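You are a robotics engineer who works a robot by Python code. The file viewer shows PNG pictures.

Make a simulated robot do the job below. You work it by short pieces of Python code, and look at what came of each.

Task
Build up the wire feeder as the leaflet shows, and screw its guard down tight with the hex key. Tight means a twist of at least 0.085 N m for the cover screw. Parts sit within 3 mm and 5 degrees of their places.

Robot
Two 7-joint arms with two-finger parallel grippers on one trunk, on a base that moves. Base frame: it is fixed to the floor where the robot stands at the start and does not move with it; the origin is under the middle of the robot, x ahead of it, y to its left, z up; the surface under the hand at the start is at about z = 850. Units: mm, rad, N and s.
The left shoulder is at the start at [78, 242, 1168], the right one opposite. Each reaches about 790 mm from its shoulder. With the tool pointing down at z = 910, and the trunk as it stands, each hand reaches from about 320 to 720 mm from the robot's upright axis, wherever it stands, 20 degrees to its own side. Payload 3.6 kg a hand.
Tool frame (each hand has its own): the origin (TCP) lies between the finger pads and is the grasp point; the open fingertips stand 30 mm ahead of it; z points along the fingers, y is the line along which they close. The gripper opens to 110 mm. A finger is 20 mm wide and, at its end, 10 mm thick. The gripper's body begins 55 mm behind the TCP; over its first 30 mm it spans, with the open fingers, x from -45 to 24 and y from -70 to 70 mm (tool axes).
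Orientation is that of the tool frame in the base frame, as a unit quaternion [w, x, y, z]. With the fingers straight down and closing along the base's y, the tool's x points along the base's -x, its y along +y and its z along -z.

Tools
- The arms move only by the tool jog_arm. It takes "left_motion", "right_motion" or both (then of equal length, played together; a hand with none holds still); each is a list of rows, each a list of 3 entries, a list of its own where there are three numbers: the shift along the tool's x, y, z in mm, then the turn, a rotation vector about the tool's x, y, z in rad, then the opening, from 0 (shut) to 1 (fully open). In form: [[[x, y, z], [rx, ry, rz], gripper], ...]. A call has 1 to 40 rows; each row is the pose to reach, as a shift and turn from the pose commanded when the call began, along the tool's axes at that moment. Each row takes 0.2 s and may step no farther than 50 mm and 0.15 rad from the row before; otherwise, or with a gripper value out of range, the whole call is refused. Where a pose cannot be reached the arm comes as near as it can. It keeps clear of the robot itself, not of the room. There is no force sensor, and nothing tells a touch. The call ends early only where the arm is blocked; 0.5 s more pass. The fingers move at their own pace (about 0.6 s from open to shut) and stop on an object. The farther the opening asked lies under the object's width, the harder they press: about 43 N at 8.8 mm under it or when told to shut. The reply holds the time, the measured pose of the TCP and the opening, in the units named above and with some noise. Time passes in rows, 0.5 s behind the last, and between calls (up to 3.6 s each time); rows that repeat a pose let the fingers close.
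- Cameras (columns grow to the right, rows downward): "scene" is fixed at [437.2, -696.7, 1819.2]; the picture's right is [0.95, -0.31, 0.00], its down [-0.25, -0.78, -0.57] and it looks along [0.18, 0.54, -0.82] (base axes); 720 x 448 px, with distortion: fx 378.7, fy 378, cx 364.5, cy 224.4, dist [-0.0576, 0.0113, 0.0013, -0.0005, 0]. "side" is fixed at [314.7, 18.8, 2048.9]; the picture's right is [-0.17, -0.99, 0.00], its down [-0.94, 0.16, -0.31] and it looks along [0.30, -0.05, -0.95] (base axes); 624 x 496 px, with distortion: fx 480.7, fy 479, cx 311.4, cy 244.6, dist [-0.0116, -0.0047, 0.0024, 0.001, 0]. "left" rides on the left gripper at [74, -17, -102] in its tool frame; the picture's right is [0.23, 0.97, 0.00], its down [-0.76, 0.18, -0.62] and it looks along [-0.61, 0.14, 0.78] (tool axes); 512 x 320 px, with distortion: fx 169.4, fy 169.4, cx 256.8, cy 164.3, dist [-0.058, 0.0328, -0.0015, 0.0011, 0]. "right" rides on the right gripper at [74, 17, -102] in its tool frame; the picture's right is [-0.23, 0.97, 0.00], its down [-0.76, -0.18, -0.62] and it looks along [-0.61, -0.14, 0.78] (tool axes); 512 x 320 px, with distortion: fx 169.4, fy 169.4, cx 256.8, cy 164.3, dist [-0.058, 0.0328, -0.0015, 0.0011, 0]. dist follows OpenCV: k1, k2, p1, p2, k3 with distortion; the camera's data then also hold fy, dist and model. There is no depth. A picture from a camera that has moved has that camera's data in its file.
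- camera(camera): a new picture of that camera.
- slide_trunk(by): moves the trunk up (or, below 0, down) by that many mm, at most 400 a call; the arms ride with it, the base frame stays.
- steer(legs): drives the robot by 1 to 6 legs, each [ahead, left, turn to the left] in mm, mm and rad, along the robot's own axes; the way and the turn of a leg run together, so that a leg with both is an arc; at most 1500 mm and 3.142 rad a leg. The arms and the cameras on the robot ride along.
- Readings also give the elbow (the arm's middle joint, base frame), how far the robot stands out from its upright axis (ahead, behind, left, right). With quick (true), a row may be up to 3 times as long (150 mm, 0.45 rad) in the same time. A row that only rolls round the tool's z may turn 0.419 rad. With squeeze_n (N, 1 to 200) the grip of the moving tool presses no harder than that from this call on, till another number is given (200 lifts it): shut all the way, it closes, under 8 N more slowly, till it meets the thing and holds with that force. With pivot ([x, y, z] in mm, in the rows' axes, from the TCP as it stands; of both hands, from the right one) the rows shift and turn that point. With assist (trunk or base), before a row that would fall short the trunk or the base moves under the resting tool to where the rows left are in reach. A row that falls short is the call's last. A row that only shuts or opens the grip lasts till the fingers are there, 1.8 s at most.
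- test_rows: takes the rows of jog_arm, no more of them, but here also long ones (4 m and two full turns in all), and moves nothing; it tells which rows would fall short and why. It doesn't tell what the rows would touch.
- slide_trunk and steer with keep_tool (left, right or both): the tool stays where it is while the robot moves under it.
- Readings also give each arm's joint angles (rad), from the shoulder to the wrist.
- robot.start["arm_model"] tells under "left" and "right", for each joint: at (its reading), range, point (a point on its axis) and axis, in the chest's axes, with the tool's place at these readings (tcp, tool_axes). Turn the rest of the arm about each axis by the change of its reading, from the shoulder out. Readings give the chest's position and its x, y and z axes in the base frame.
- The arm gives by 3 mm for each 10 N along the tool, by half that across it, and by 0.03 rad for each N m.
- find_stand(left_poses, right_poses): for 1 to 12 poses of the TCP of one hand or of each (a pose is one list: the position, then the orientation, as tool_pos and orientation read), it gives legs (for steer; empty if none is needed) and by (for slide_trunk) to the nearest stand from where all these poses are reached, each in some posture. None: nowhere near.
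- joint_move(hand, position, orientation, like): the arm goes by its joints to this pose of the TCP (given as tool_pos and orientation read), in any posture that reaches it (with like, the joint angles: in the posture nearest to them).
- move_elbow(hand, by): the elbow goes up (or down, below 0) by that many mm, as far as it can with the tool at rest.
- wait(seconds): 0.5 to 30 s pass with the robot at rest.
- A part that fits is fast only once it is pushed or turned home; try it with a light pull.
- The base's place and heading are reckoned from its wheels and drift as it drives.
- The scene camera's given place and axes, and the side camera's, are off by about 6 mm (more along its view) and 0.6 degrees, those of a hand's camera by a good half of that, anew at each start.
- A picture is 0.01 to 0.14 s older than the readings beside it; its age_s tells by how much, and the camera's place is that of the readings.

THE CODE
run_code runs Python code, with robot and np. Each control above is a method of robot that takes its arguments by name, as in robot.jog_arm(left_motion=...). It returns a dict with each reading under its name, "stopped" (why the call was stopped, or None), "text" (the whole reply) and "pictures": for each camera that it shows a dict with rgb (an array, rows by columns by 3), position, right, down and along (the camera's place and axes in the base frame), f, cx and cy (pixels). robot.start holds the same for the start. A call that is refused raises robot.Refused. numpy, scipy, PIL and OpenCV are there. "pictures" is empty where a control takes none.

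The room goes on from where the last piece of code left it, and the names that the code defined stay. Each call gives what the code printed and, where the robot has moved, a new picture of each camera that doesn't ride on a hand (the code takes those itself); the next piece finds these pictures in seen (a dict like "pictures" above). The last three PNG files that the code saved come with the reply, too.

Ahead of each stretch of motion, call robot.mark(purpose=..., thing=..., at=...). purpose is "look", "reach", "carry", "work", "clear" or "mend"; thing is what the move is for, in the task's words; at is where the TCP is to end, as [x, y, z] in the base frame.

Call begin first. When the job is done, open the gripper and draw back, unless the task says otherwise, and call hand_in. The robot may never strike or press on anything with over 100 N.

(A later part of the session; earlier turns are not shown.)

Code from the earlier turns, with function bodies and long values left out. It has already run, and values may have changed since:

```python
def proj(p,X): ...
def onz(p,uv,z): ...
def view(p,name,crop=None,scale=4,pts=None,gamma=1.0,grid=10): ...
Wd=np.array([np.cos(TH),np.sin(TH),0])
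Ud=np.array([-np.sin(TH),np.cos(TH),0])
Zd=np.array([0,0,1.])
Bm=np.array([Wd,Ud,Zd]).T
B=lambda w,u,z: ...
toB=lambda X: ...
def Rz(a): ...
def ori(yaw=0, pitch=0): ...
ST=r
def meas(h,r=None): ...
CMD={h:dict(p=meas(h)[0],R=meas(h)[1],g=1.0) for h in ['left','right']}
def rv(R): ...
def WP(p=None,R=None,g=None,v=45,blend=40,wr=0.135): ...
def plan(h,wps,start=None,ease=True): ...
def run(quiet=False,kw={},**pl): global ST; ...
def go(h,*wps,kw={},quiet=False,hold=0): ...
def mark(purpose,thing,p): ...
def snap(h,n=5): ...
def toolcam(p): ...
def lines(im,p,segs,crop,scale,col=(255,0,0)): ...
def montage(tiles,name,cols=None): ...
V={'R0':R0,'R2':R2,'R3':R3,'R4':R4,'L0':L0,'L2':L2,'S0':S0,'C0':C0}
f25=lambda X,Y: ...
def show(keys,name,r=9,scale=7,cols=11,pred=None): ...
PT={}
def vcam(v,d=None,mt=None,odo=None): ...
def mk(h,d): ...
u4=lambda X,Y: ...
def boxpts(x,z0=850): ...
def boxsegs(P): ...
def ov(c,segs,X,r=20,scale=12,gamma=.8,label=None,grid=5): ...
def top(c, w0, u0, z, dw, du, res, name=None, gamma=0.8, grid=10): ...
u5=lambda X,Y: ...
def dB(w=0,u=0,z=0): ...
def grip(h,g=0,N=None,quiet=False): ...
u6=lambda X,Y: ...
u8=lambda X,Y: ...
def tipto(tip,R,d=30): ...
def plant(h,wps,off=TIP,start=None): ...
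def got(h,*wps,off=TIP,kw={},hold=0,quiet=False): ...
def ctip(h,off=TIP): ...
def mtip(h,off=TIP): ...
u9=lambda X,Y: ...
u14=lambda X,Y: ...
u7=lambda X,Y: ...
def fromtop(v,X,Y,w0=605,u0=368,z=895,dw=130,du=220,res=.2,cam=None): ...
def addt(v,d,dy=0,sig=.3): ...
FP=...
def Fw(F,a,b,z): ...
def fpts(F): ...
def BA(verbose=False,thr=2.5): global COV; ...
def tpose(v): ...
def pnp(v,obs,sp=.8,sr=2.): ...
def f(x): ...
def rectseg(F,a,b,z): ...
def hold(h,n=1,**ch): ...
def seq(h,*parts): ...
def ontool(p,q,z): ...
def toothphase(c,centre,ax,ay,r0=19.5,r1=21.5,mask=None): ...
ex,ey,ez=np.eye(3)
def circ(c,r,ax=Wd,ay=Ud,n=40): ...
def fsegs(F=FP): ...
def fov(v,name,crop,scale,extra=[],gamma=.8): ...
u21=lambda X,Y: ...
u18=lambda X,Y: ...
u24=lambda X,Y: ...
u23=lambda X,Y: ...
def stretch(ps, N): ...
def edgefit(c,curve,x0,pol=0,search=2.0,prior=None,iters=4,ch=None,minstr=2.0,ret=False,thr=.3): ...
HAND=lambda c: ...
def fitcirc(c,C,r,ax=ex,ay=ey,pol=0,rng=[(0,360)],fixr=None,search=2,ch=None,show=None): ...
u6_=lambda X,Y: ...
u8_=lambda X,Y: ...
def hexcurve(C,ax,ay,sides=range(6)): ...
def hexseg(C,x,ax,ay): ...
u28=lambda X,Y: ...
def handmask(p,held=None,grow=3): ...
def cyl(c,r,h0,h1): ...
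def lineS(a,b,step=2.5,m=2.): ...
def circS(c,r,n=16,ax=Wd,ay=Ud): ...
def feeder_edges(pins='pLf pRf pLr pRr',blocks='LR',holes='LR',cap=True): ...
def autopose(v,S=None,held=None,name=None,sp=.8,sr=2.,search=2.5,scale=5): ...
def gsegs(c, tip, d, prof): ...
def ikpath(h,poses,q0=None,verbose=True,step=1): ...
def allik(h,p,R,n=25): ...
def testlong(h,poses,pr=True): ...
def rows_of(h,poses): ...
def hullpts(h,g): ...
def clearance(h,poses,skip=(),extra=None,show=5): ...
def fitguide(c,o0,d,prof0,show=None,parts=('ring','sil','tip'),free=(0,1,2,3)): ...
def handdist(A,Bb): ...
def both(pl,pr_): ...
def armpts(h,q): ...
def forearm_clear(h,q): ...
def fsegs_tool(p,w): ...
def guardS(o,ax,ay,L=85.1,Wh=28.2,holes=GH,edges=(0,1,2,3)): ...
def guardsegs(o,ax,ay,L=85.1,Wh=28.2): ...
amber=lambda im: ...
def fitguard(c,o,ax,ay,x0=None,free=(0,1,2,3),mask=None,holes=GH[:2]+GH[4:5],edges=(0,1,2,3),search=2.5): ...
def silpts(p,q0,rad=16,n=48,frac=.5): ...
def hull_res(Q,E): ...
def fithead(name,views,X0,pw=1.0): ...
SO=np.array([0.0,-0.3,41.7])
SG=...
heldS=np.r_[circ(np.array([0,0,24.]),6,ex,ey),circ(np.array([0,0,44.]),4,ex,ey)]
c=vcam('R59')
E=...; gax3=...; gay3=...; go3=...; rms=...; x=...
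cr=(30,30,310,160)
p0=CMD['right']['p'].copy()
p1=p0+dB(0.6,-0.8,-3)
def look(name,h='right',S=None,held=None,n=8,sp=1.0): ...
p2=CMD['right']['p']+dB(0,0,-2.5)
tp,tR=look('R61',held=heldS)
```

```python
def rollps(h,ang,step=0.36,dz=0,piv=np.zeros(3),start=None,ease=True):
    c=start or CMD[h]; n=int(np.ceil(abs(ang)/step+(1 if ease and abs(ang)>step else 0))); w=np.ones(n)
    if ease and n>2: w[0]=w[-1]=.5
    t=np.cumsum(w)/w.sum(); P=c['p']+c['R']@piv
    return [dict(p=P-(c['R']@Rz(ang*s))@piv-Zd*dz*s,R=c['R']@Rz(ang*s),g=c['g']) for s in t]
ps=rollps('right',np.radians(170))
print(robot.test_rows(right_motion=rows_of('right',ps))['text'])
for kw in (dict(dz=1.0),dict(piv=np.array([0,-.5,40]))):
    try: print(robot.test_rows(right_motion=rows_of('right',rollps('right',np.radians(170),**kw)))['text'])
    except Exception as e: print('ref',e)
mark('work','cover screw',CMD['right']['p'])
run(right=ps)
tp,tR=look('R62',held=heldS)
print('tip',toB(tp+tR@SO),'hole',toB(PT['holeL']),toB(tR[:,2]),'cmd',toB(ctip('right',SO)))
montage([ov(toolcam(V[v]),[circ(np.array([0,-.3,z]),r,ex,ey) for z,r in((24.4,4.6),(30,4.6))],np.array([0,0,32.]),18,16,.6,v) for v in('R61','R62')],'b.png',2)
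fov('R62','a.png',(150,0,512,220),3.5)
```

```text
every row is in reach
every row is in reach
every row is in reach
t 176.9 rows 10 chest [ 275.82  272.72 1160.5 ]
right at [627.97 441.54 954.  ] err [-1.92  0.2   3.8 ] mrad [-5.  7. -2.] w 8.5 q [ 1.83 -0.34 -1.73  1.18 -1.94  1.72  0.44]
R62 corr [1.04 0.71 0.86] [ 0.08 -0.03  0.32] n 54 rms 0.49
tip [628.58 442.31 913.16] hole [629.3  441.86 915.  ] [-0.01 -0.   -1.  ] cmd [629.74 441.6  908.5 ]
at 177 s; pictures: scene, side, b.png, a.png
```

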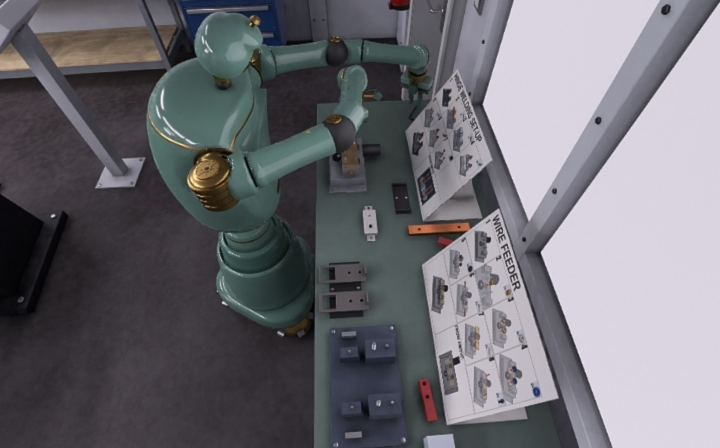

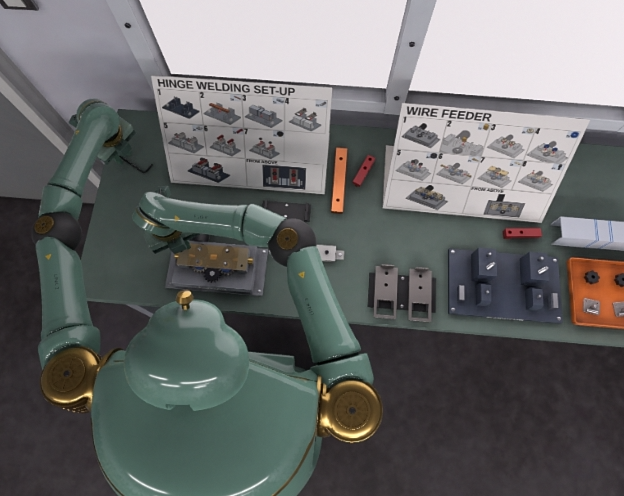

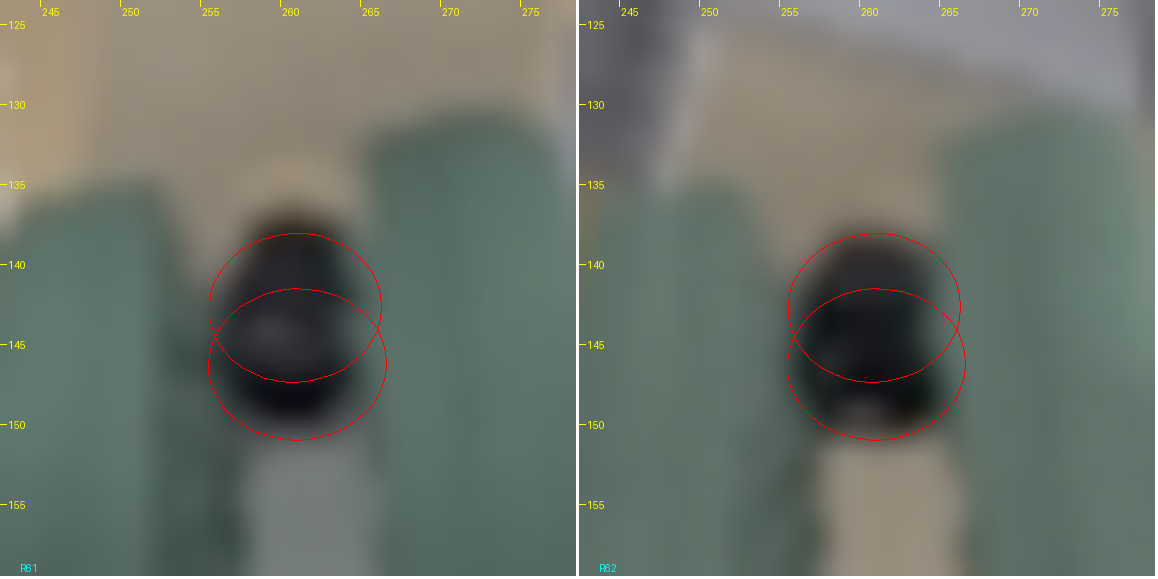

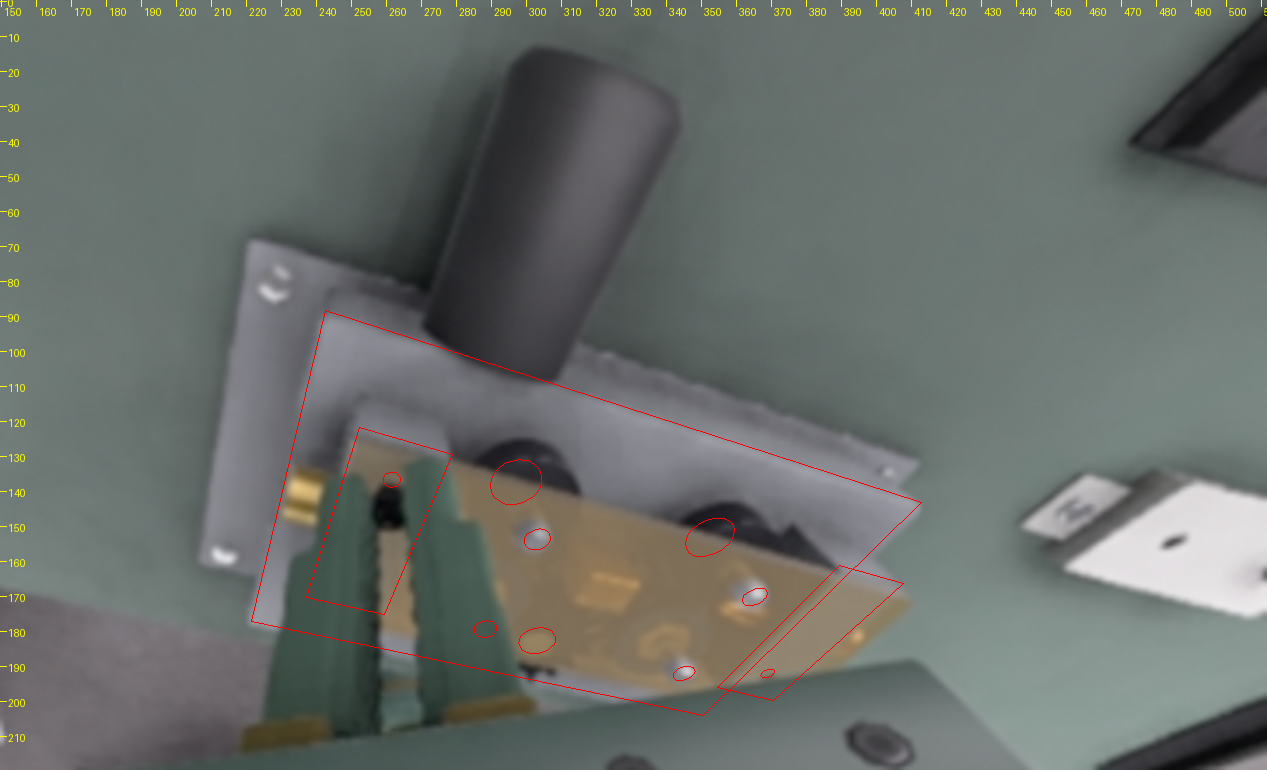

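```python
print(ST["right joints allow a turn about the tool's z of"])
ps=rollps('right',np.radians(140))
print(robot.test_rows(right_motion=rows_of('right',ps))['text'])
mark('work','cover screw',CMD['right']['p'])
run(right=ps)
V['R63']=snap('right',8); tp,tR=autopose('R63',SG,held=heldS,sp=1.0,name='a.png')
print('tip',toB(tp+tR@SO),'hole',toB(PT['holeL']),toB(tR[:,2]),'cmd',toB(ctip('right',SO)))
montage([ov(toolcam(V[v]),[circ(np.array([0,-.3,z]),r,ex,ey) for z,r in((24.4,4.6),(30,4.6))],np.array([0,0,32.]),18,16,.6,v) for v in('R61','R63')],'b.png',2)
```

```text
[2.793, -3.491]
every row is in reach
t 178.8 rows 8 chest [ 276.78  273.38 1161.7 ]
right at [629.8  442.84 952.7 ] err [-0.09  1.5   2.5 ] mrad [-6.  3.  2.] w 8.5 q [ 1.68 -0.33 -1.55  1.18 -2.27  1.94  2.79]
R63 corr [-0.29 -0.22  0.  ] [-0.36 -0.12  1.55] n 65 rms 0.26
tip [629.67 442.28 911.  ] hole [629.3  441.86 915.  ] [-0.   -0.01 -1.  ] cmd [630.17 441.24 908.5 ]
at 179 s; pictures: scene, side, a.png, b.png
```

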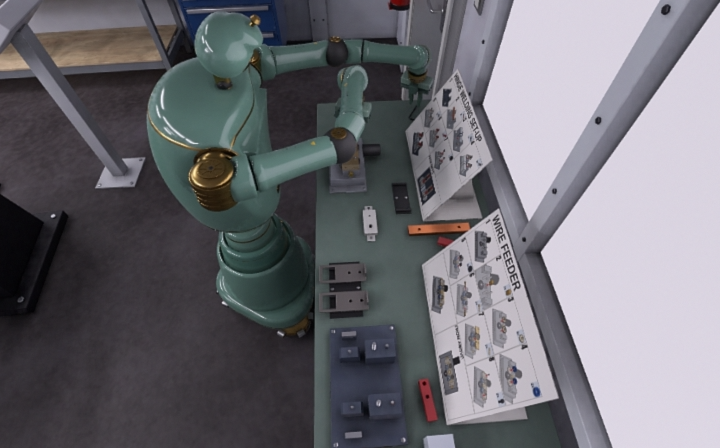

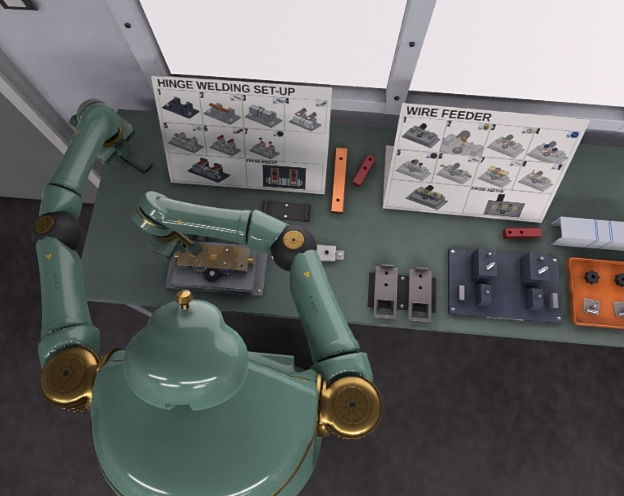

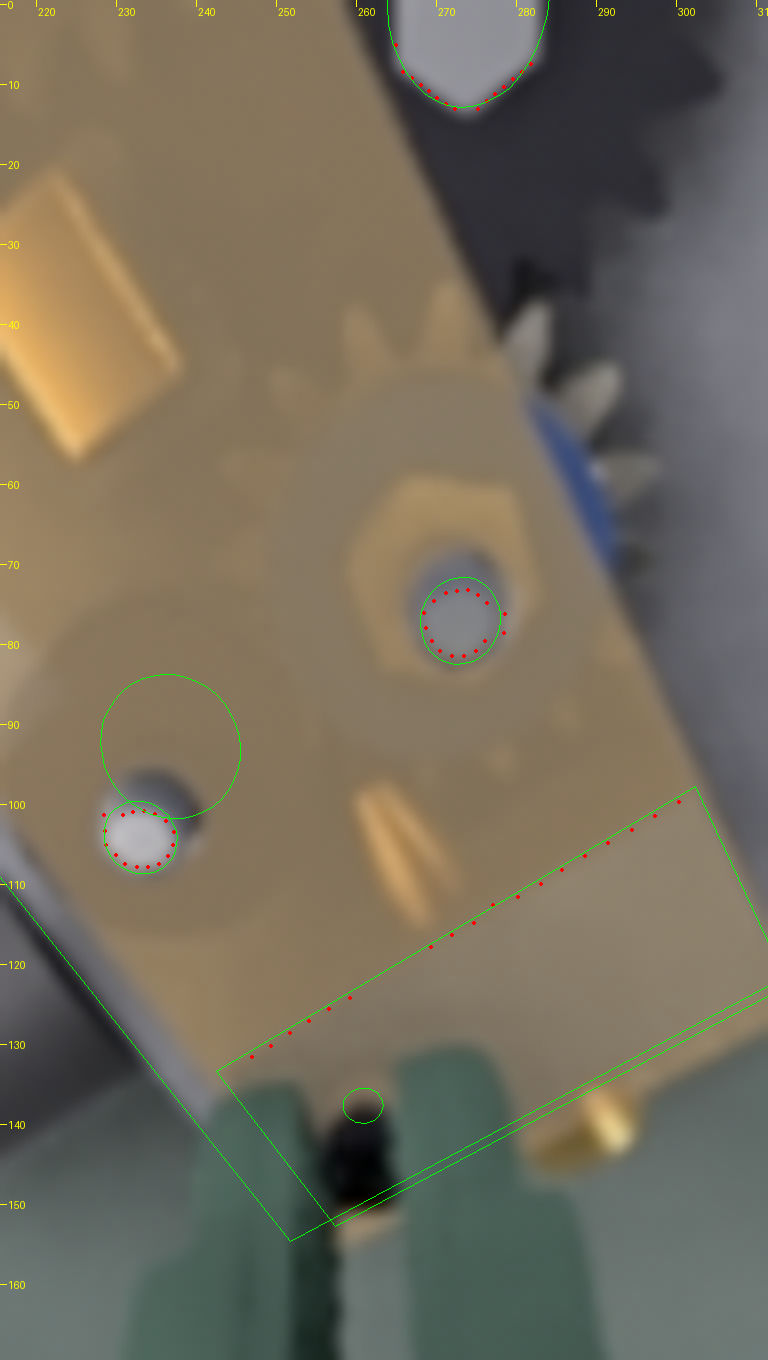

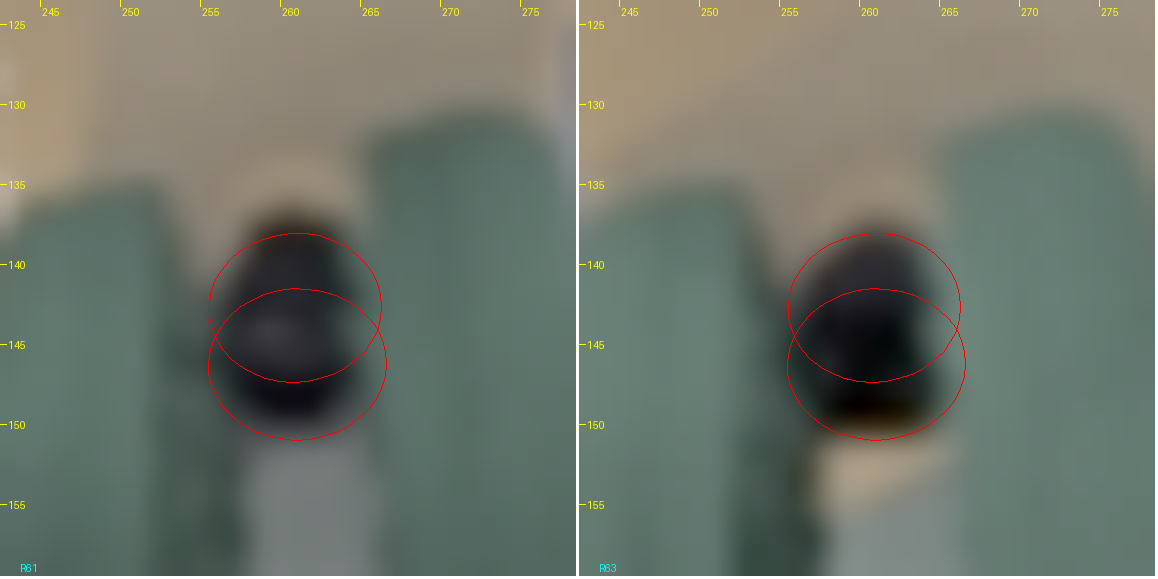

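```python
p2=CMD['right']['p']+dB(0,0,4.5)
mark('work','cover screw',p2)
go('right',WP(p2,v=3))
V['R64']=snap('right',8); tp,tR=autopose('R64',SG,held=heldS,sp=1.0)
print('tip',toB(tp+tR@SO),'hole',toB(PT['holeL']),toB(tR[:,2]),'cmd',toB(ctip('right',SO)))
montage([ov(toolcam(V[v]),[circ(np.array([0,-.3,z]),r,ex,ey) for z,r in((24.4,4.6),(30,4.6))],np.array([0,0,32.]),24,12,.6,v) for v in('R63','R64')],'b.png',2)
```

```text
t 179.5 rows 3 chest [ 277.27  272.27 1162.7 ]
right at [629.8  442.84 952.7 ] err [-0.09  1.5  -2.  ] mrad [-4.  7.  1.] w 8.5 q [ 1.68 -0.33 -1.55  1.18 -2.27  1.94  2.79]
R64 corr [-0.04 -0.4  -0.44] [-0.15 -0.17  0.48] n 63 rms 0.24
tip [629.75 442.17 910.56] hole [629.3  441.86 915.  ] [-0.01 -0.   -1.  ] cmd [630.17 441.24 913.  ]
at 180 s; pictures: scene, side, b.png
```

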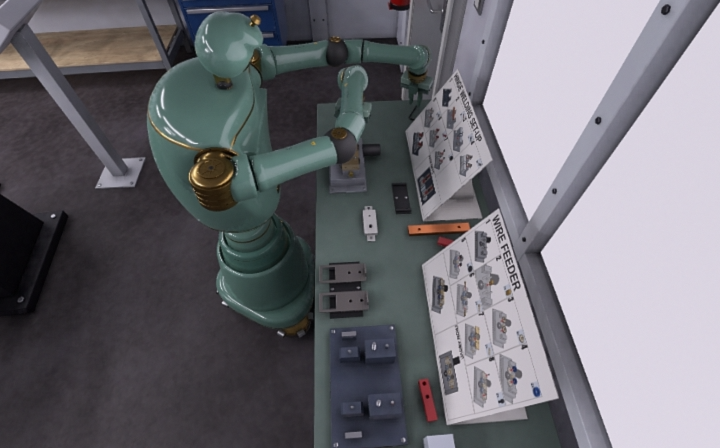

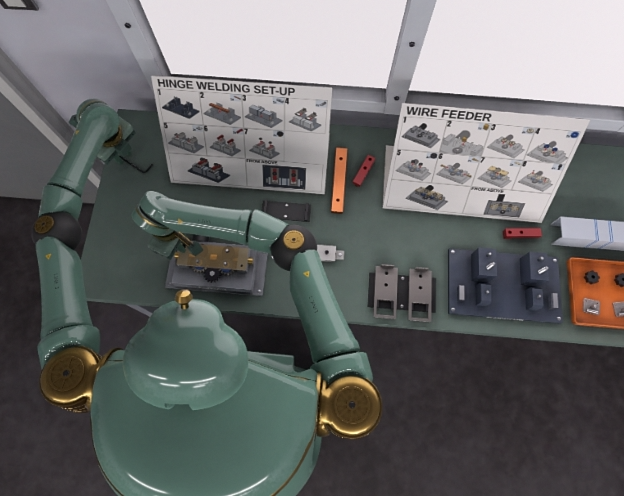

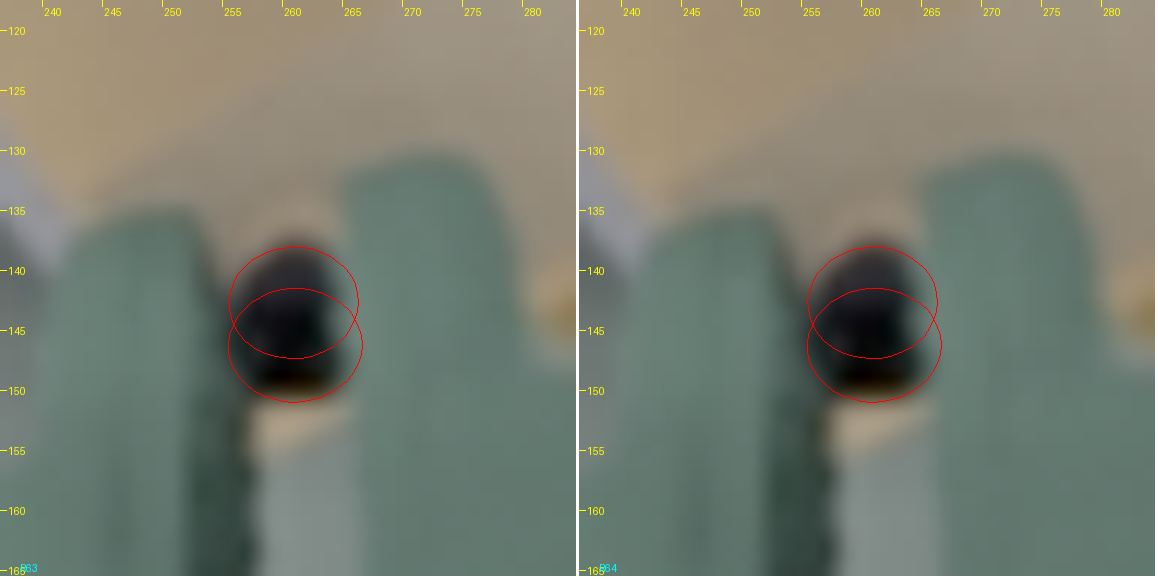

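```python
pr=CMD['right']['p'].copy(); R0_=CMD['right']['R']
a1=seq('right',[WP(pr+dB(0,0,-1.5),g=0.2,v=3)],('g',0.2,1))
sR=B(662.2,92.4,863.0)
a2=plan('right',[WP(pr+dB(0,0,22),ori(-280),v=15,blend=10,wr=.3),WP(B(645,280,990),ori(-205),v=45,wr=.3),WP(sR+dB(0,15,85),ori(-135),v=45,blend=25,wr=.3),WP(sR+dB(0,0,30+16),ori(-130),v=15,wr=.3)],a1[-1])
clearance('right',a2); ikpath('right',a1+a2); print(len(a2),max(np.linalg.norm(rv(a['R'].T@b['R'])) for a,b in zip(a2[:-1],a2[1:])))
t=robot.test_rows(right_motion=rows_of('right',a1+a2))['text']; print(t)
if t.startswith('every'):
    mark('clear','cover screw',a2[1]['p']); run(right=a1,quiet=True)
    V['R65']=snap('right',8)
    mark('reach','cover screw',sR+30*Zd)
    try: run(right=a2)
    except robot.Refused as e: print('refused',e)
```

```text
clear: [('holder', 'finger', 7.0, 13), ('blkL', 'finger', 15.2, 0), ('rolls', 'finger', 19.2, 0), ('holdertabs', 'finger', 20.0, 13), ('pins', 'finger', 22.4, 0)]
right worst 0.00 end q [ 1.89  0.72 -1.95  1.98 -2.02  1.51 -0.08] margin 0.08
14 0.27871584476923156
every row is in reach
refused row 2 steps farther than a row can; nothing moved
at 180 s; pictures: scene, side
```

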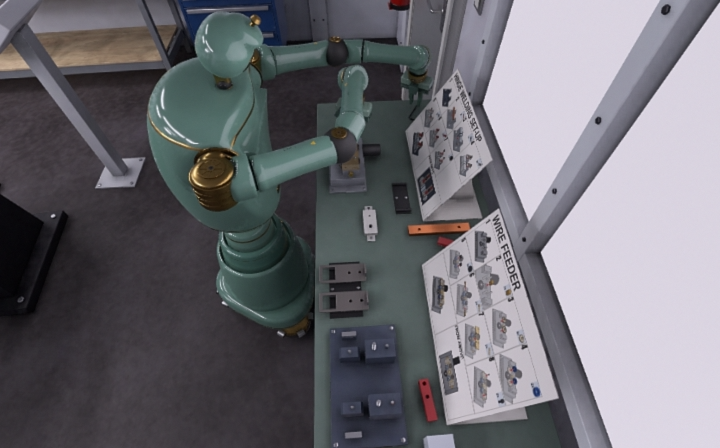

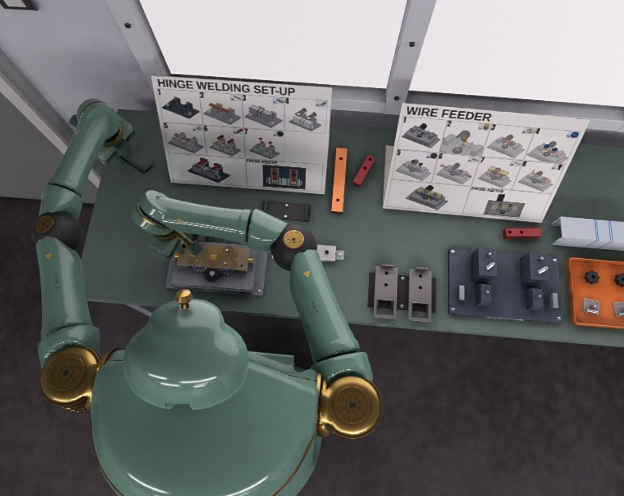

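```python
tp,tR=autopose('R65',SG,sp=1.0)
hl=PT['holeL']
ov(vcam('R65'),[circ(np.r_[hl[:2],z],r,ex,ey) for z,r in((919.4,3.4),(922.5,4.75),(928.3,4.75))],np.r_[hl[:2],925],14,24,.5).save('a.png')
a2=plan('right',[WP(pr+dB(0,0,22),ori(-278),v=15,blend=10,wr=.146),WP(B(645,280,990),ori(-205),v=45,wr=.146),WP(sR+dB(0,15,85),ori(-148),v=45,blend=25,wr=.146),WP(sR+dB(0,0,30+16),ori(-130),v=15,wr=.146)])
clearance('right',a2); print(len(a2))
mark('reach','cover screw',sR+30*Zd)
run(right=a2)
V['R66']=snap('right',8); c=vcam('R66')
E=silpts(V['R66'],proj(c,sR+3*Zd)[0],10); X=onz(c,E.mean(0),866.0); tp,tR=meas('right'); print(toB(X),tR.T@(X-tp))
ov(c,[circ(sR+z*Zd,4.6,ex,ey) for z in(0,6)],sR,40,10).save('b.png')
```

```text
R65 corr [-0.59 -0.34 -1.01] [-0.01 -0.18  0.1 ] n 60 rms 0.25
clear: [('holder', 'finger', 7.0, 20), ('blkL', 'finger', 15.5, 0), ('rolls', 'finger', 19.6, 0), ('holdertabs', 'finger', 20.0, 20), ('pins', 'finger', 22.7, 0)]
21
t 184.8 rows 21 chest [ 276.37  273.38 1162.3 ]
right at [663.31  95.89 909.3 ] err [1.11 3.49 0.3 ] mrad [-2.  3.  0.] w 22.2 q [ 1.89  0.72 -1.95  1.98 -2.01  1.51 -0.07]
[662.51  92.86 866.  ] [-2.67  1.38 43.31]
at 185 s; pictures: scene, side, a.png, b.png
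```

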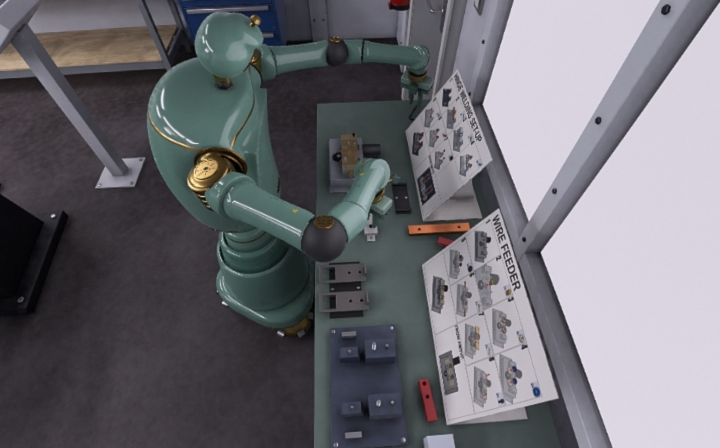

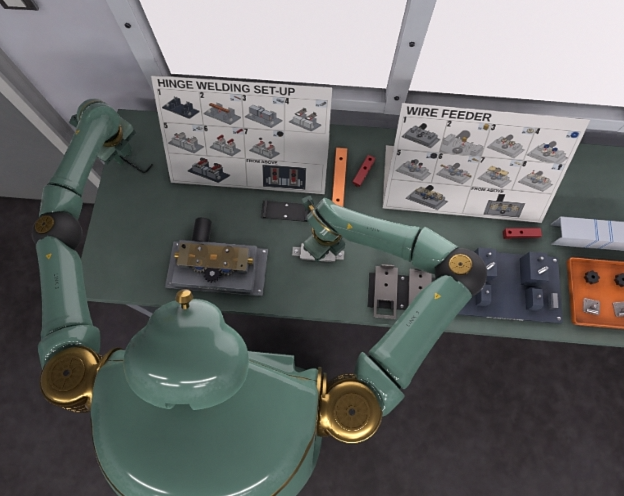

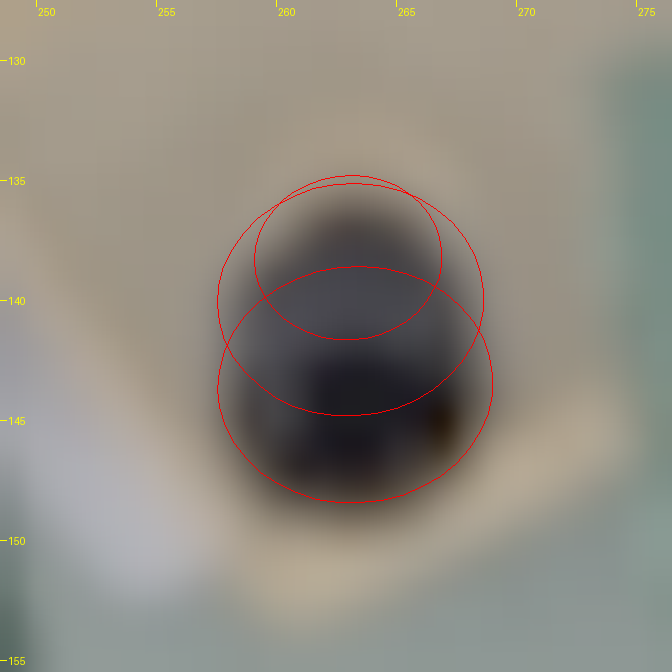

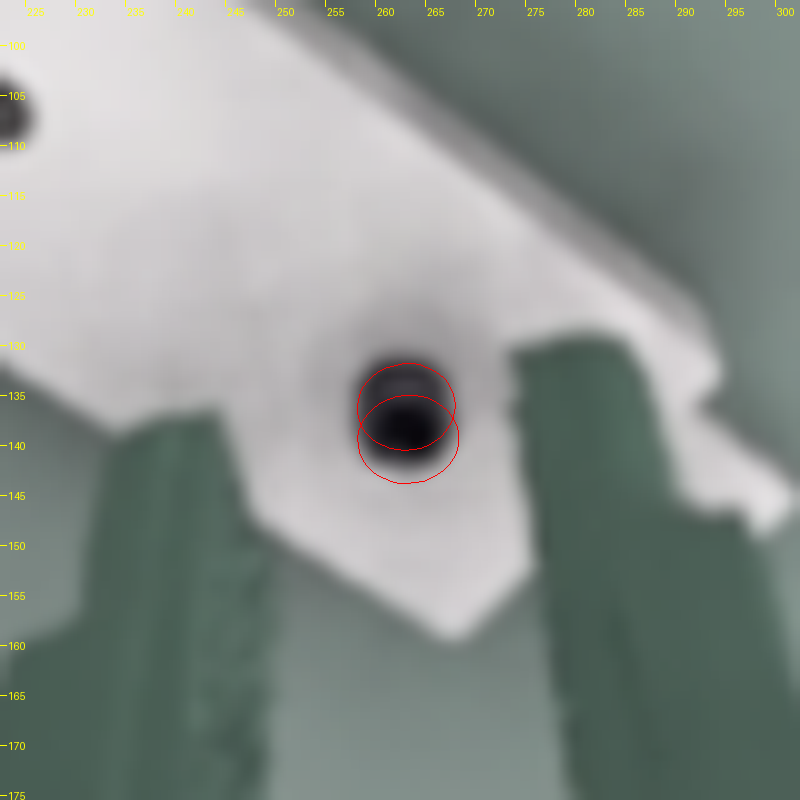

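```python
pS=CMD['right']['p']+dB(-0.4,-1.8,0); pS[2]=892.5
mark('reach','cover screw',pS)
go('right',WP(pS+dB(0,0,6),g=0.17,v=6,blend=2),WP(pS,v=3))
V['R67']=snap('right',8); c=vcam('R67'); tp,tR=meas('right')
E=silpts(V['R67'],proj(c,sR+3*Zd)[0],10); Xt=ontool(V['R67'],E.mean(0),26.9); print(E.mean(0),Xt)
ov(toolcam(V['R67']),[circ(np.r_[Xt[:2],z],4.5,ex,ey) for z in(24,29.6)],Xt,35,12).save('b.png')
```

```text
t 186.2 rows 5 chest [ 276.27  273.36 1162.3 ]
right at [663.13  91.81 893.5 ] err [1.33 1.21 1.  ] mrad [-2.  3. -2.] w 19.5 q [ 1.86  0.72 -1.97  1.97 -2.04  1.48 -0.07]
[260.2  144.64] [ 0.27 -0.95 26.9 ]
at 186 s; pictures: scene, side, b.png
```

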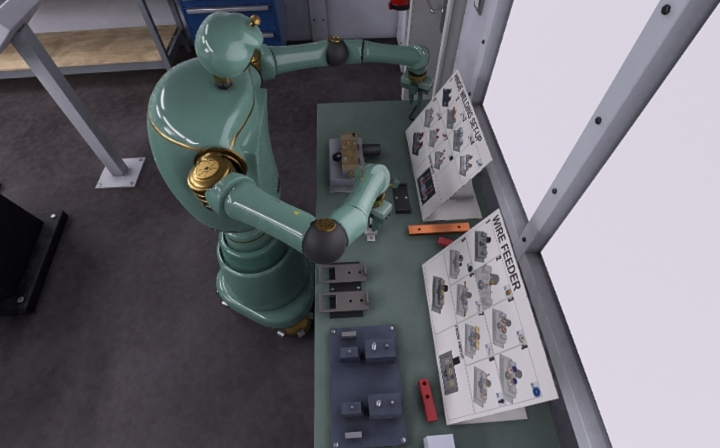

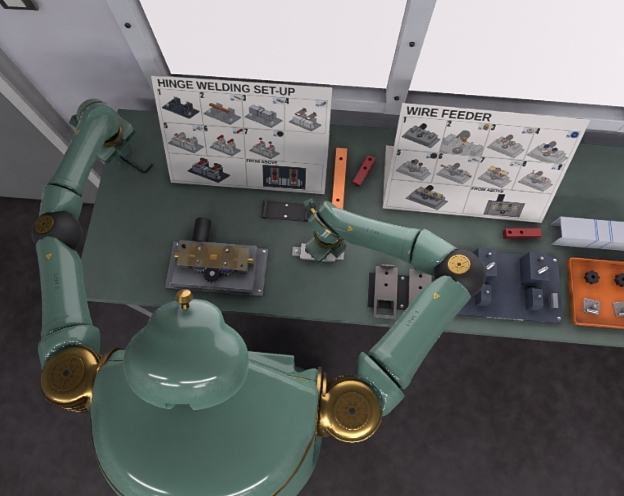

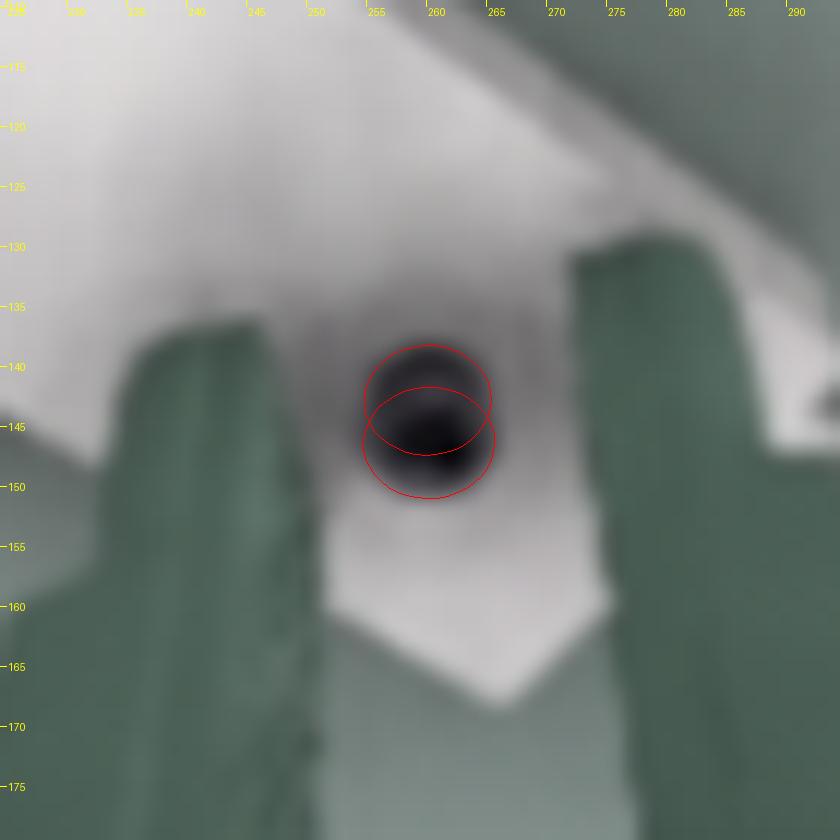

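```python
c0=CMD['right']; pS=c0['p']+c0['R']@np.array([0.1,-0.7,1.2])
mark('reach','cover screw',pS)
run(right=seq('right',[WP(pS,v=3)],('g',0.17,1),('g',0,3)))
if 7.5<ST['right_width']<10:
    R_=ori(30); ph=PT['holeR']+(4.5+4)*Zd-R_@SO
    ps=plan('right',[WP(pS+dB(0,0,16),v=6,blend=3),WP(B(650,130,975),ori(-85),v=35,blend=30,wr=.146),WP(ph+dB(6,-25,20),ori(15),blend=18,wr=.146),WP(ph,R_,v=12,wr=.146)])
    clearance('right',ps); ikpath('right',ps); print([round(toB(q['p'])[2]) for q in ps],[round(toB(q['p'])[1]) for q in ps])
    t=robot.test_rows(right_motion=rows_of('right',ps))['text']; print(t)
    if t.startswith('every'):
        mark('carry','cover screw',ph-10*Zd); run(right=ps)
        V['R68']=snap('right',8); tp,tR=autopose('R68',SG,held=heldS,sp=1.0,name='a.png')
        print('tip',toB(tp+tR@SO),'hole',toB(PT['holeR']),toB(tR[:,2]),'cmd',toB(ctip('right',SO)))
        montage([ov(toolcam(V[v]),[circ(np.array([0,-.3,z]),r,ex,ey) for z,r in((24.4,4.6),(30,4.6),(41.7,2.5))],np.array([0,0,36.]),18,16,.6,v) for v in('R59','R68')],'b.png',2)
```

```text
t 187.6 rows 5 chest [ 276.37  273.38 1162.3 ]
right at [662.96  91.25 891.  ] err [ 1.64  0.12 -0.3 ] mrad [-3.  5. -2.] w 8.2 q [ 1.86  0.72 -1.97  1.97 -2.04  1.48 -0.07]
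clear: [('holder', 'finger', -7.8, 0), ('holdertabs', 'finger', 5.2, 0), ('table', 'finger', 14.2, 0), ('blkR', 'finger', 20.2, 23), ('pins', 'finger', 22.9, 23)]
right worst 0.00 end q [ 2.06  0.11 -1.89  1.88 -1.75  1.44 -2.41] margin 0.49
[894, 900, 907, 920, 932, 944, 955, 964, 971, 975, 977, 978, 979, 979, 980, 981, 982, 983, 984, 984, 982, 976, 969, 965] [91, 91, 91, 98, 105, 112, 119, 127, 136, 146, 157, 168, 180, 191, 202, 214, 225, 236, 247, 259, 271, 283, 291, 296]
every row is in reach
t 192.8 rows 24 chest [ 276.36  273.79 1162.3 ]
right at [596.24 296.59 966.1 ] err [0.7  0.75 0.9 ] mrad [ 3. -1.  0.] w 8.2 q [ 2.06  0.12 -1.89  1.88 -1.75  1.45 -2.41]
R68 corr [-1.03 -1.35  1.13] [-7.22 -2.27  0.44] n 106 rms 0.25
tip [595.5  294.78 925.53] hole [595.7  295.58 915.  ] [ 0. -0. -1.] cmd [595.7  295.58 923.5 ]
at 193 s; pictures: scene, side, a.png, b.png
```

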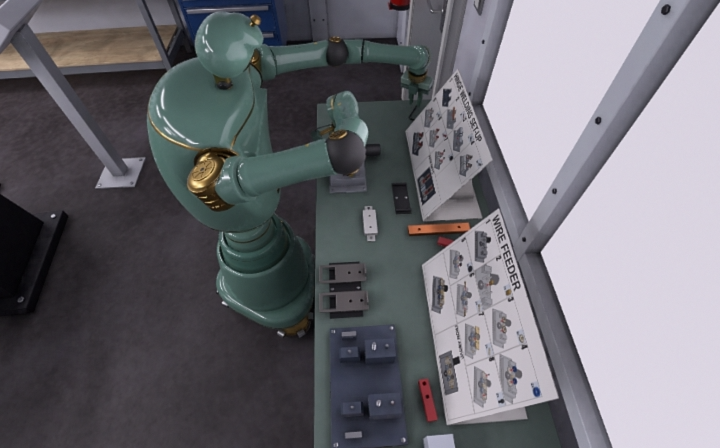

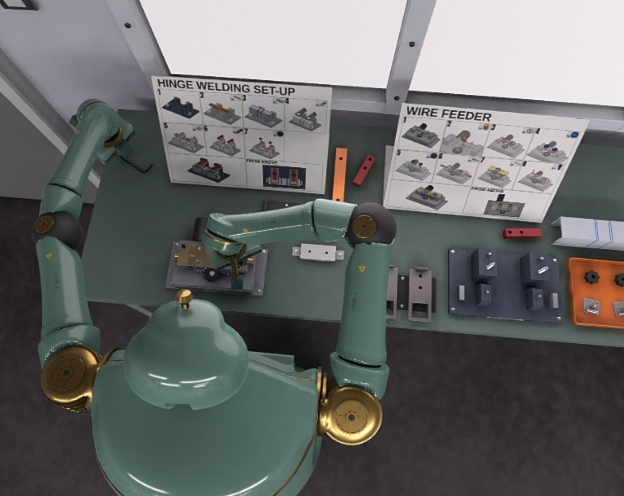

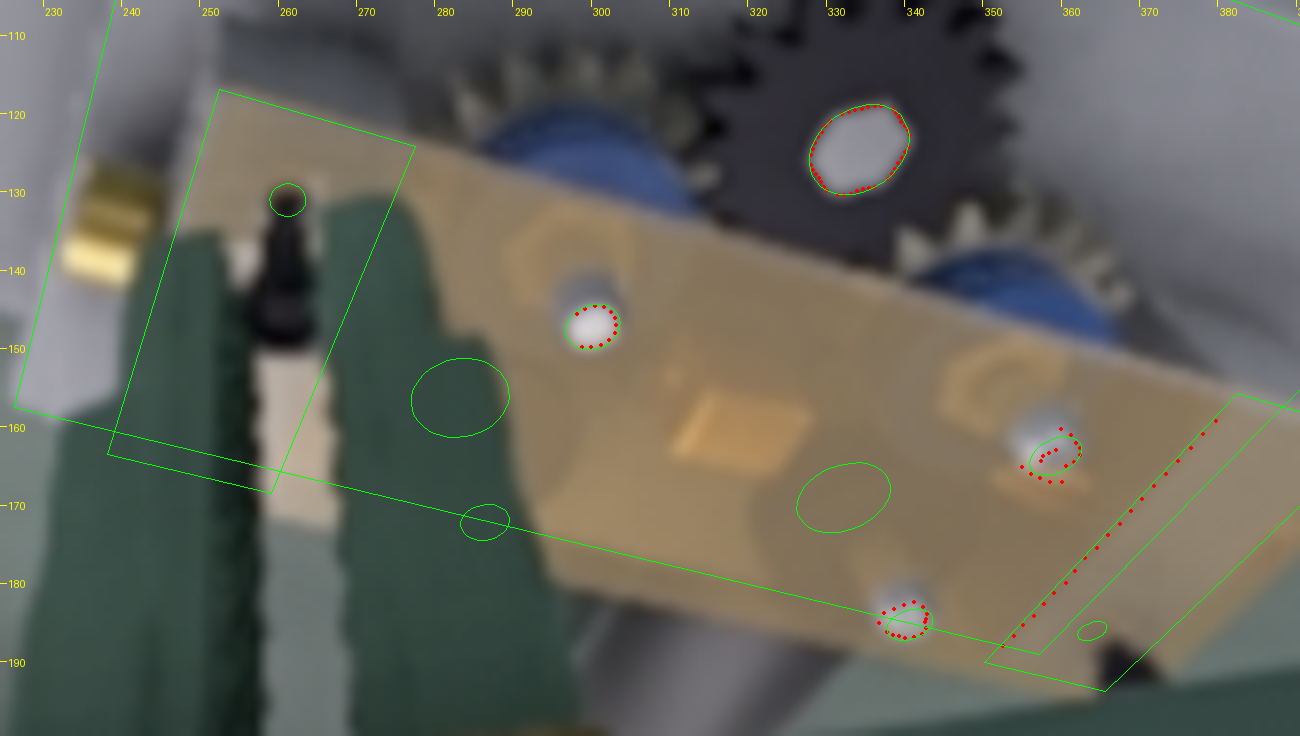

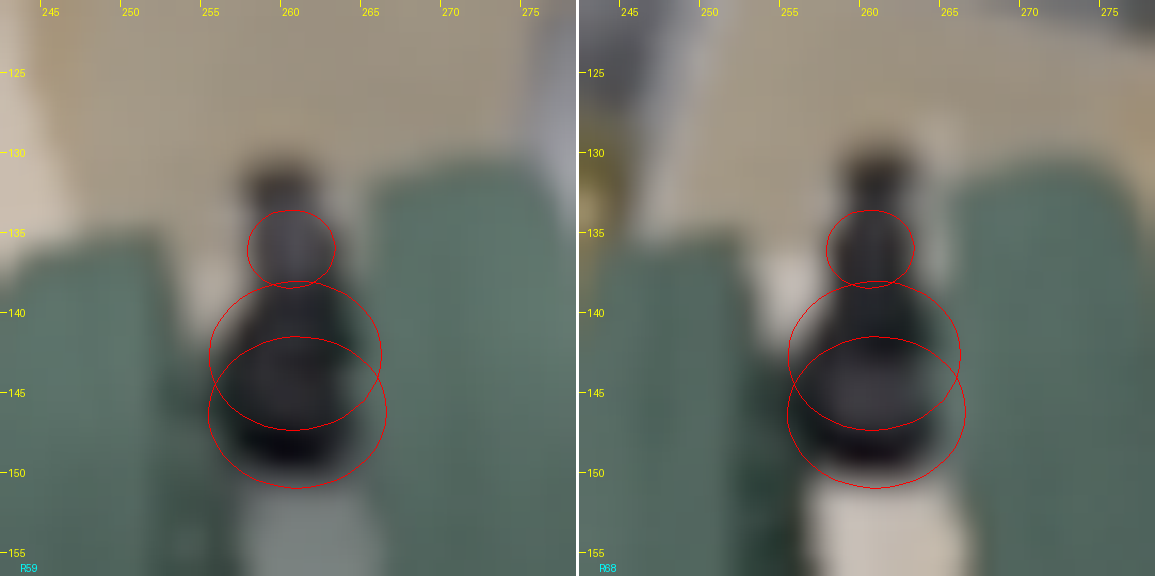

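```python
p0=CMD['right']['p'].copy()
p1=p0+dB(0.3,0.7,-3); p2=p0+dB(0.4,0.7,-14.3)
mark('carry','cover screw',p2)
go('right',WP(p1,v=2.5,blend=1),WP(p2,v=2.5))
tp,tR=look('R69',held=heldS)
print('tip',toB(tp+tR@SO),'hole',toB(PT['holeR']),toB(tR[:,2]),'cmd',toB(ctip('right',SO)),ST["right joints allow a turn about the tool's z of"])
montage([ov(toolcam(V[v]),[circ(np.array([0,-.3,z]),r,ex,ey) for z,r in((24.4,4.6),(30,4.6))],np.array([0,0,32.]),18,16,.6,v) for v in('R61','R69')],'b.png',2)
```

```text
t 194.2 rows 7 chest [ 275.86  273.35 1162.5 ]
right at [596.05 296.12 953.6 ] err [ 0.11 -0.42  2.7 ] mrad [ 3. -1. -2.] w 8.2 q [ 2.04  0.11 -1.9   1.88 -1.77  1.43 -2.39]
R69 corr [-0.42 -0.19 -0.06] [-0.88 -0.24  0.29] n 92 rms 0.23
tip [595.84 295.74 911.84] hole [595.7  295.58 915.  ] [ 0.  0. -1.] cmd [596.1  296.28 909.2 ] [5.934, -0.524]
at 194 s; pictures: scene, side, b.png
```

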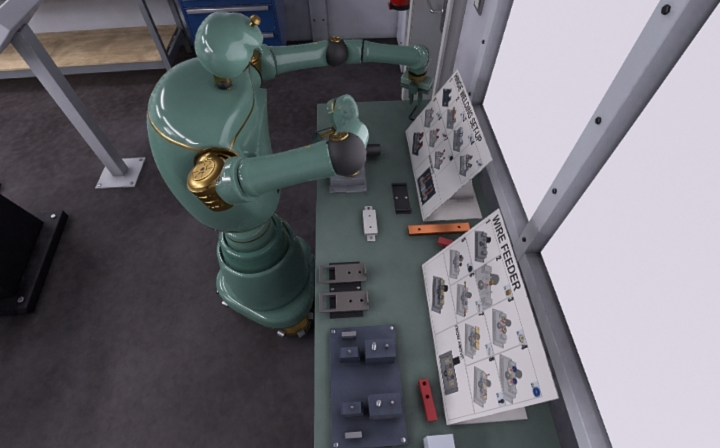

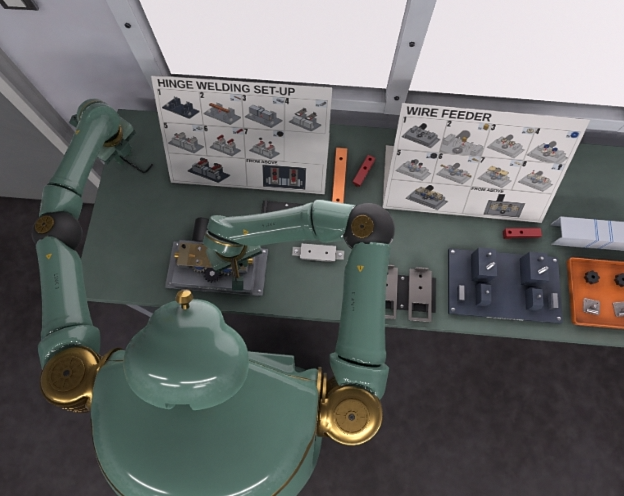

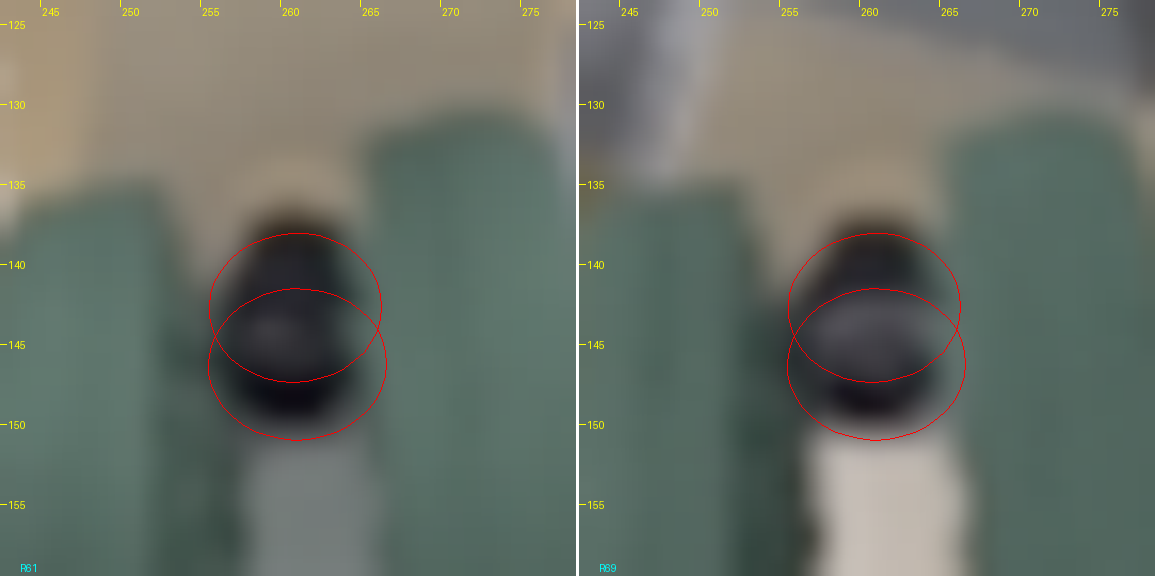

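```python
c1=dict(CMD['right']); c1['p']=c1['p']-0.7*Zd
ps=[c1]+rollps('right',np.radians(305),start=c1)
t=robot.test_rows(right_motion=rows_of('right',ps))['text']; print(t)
if t.startswith('every'):
    mark('work','cover screw',c1['p']); run(right=ps)
    tp,tR=look('R70',held=heldS); print('tip',toB(tp+tR@SO),'cmd',toB(ctip('right',SO)))
    go('right',WP(CMD['right']['p']+dB(0,0,4.2),v=3))
    V['R71']=snap('right',8); tp,tR=autopose('R71',SG,held=heldS,sp=1.0,name='a.png'); print('tip',toB(tp+tR@SO),'cmd',toB(ctip('right',SO)))
    montage([ov(toolcam(V[v]),[circ(np.array([0,-.3,z]),r,ex,ey) for z,r in((24.4,4.6),(30,4.6))],np.array([0,0,32.]),24,12,.6,v) for v in('R70','R71')],'b.png',2)
```

```text
every row is in reach
t 198.0 rows 17 chest [ 275.24  271.75 1162.6 ]
right at [595.44 296.9  952.2 ] err [-0.51  0.36  2.  ] mrad [-3.  5. -1.] w 8.1 q [ 1.59  0.15 -1.48  1.87 -2.39  2.08  2.65]
Traceback (most recent call last):
  File "code137", line 6, in <module>
    tp,tR=look('R70',held=heldS); print('tip',toB(tp+tR@SO),'cmd',toB(ctip('right',SO)))
          ~~~~^^^^^^^^^^^^^^^^^^
  File "code127", line 6, in look
    V[name]=snap(h,n); tp,tR=autopose(name,S or SG,held=held,sp=sp); return tp,tR
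                             ~~~~~~~~^^^^^^^^^^^^^^^^^^^^^^^^^^^^^^
  File "code63", line 31, in autopose
    x,rms,E=edgefit(c,cur,np.zeros(6),0,search if rep==0 else 1.3,prior=lambda x:np.r_[(d[:3]+x[:3])/sp,(d[3:]+x[3:])/sr]*.4,ret=True,iters=3,minstr=2.5)
            ~~~~~~~^^^^^^^^^^^^^^^^^^^^^^^^^^^^^^^^^^^^^^^^^^^^^^^^^^^^^^^^^^^^^^^^^^^^^^^^^^^^^^^^^^^^^^^^^^^^^^^^^^^^^^^^^^^^^^^^^^^^^^^^^^^^^^^^^^^^^^
  File "code51", line 15, in edgefit
    st_=G[i,k]; E=q+n*ts[k][:,None]; w=np.clip(st_/max(np.percentile(st_,70),1e-6),0,1)*(st_>minstr)*(np.abs(ts[k])<search+.5)
                                                       ~~~~~~~~~~~~~^^^^^^^^
IndexError: index -1 is out of bounds for axis 0 with size 0
at 198 s; pictures: scene, side
```

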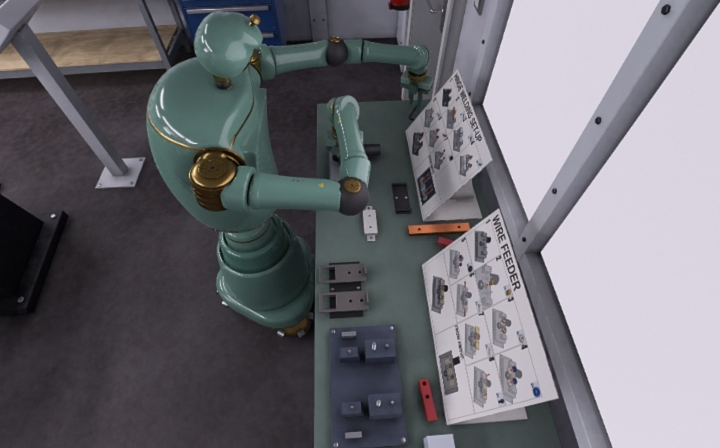

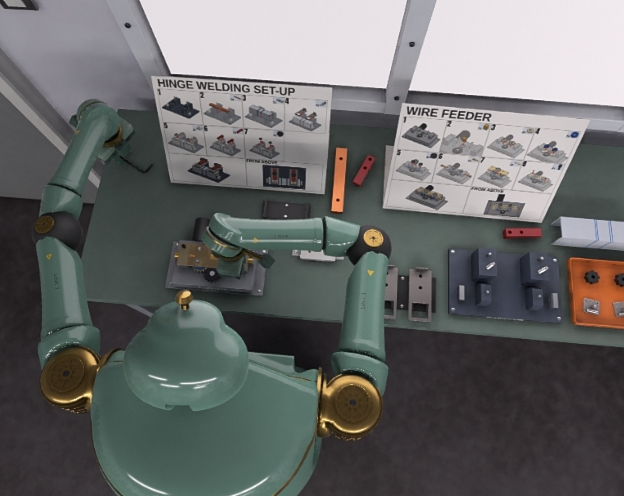

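```python
mark('work','cover screw',CMD['right']['p']+dB(0,0,4.2))
go('right',WP(CMD['right']['p']+dB(0,0,4.2),v=3))
V['R71']=snap('right',8)
montage([view(V[v],None,(190,20,340,200),4.5,gamma=.7) for v in('R70','R71')],'b.png',2)
# key in the left hand's picture
top(vcam('L31'),875,645,853,110,130,0.125,'a.png',.6)
```

```text
t 198.7 rows 3 chest [ 276.74  272.34 1162.1 ]
right at [595.46 296.8  952.2 ] err [-0.48  0.26 -2.2 ] mrad [-2.  7. -1.] w 8.1 q [ 1.59  0.15 -1.48  1.87 -2.39  2.08  2.65]
at 199 s; pictures: scene, side, b.png, a.png
```

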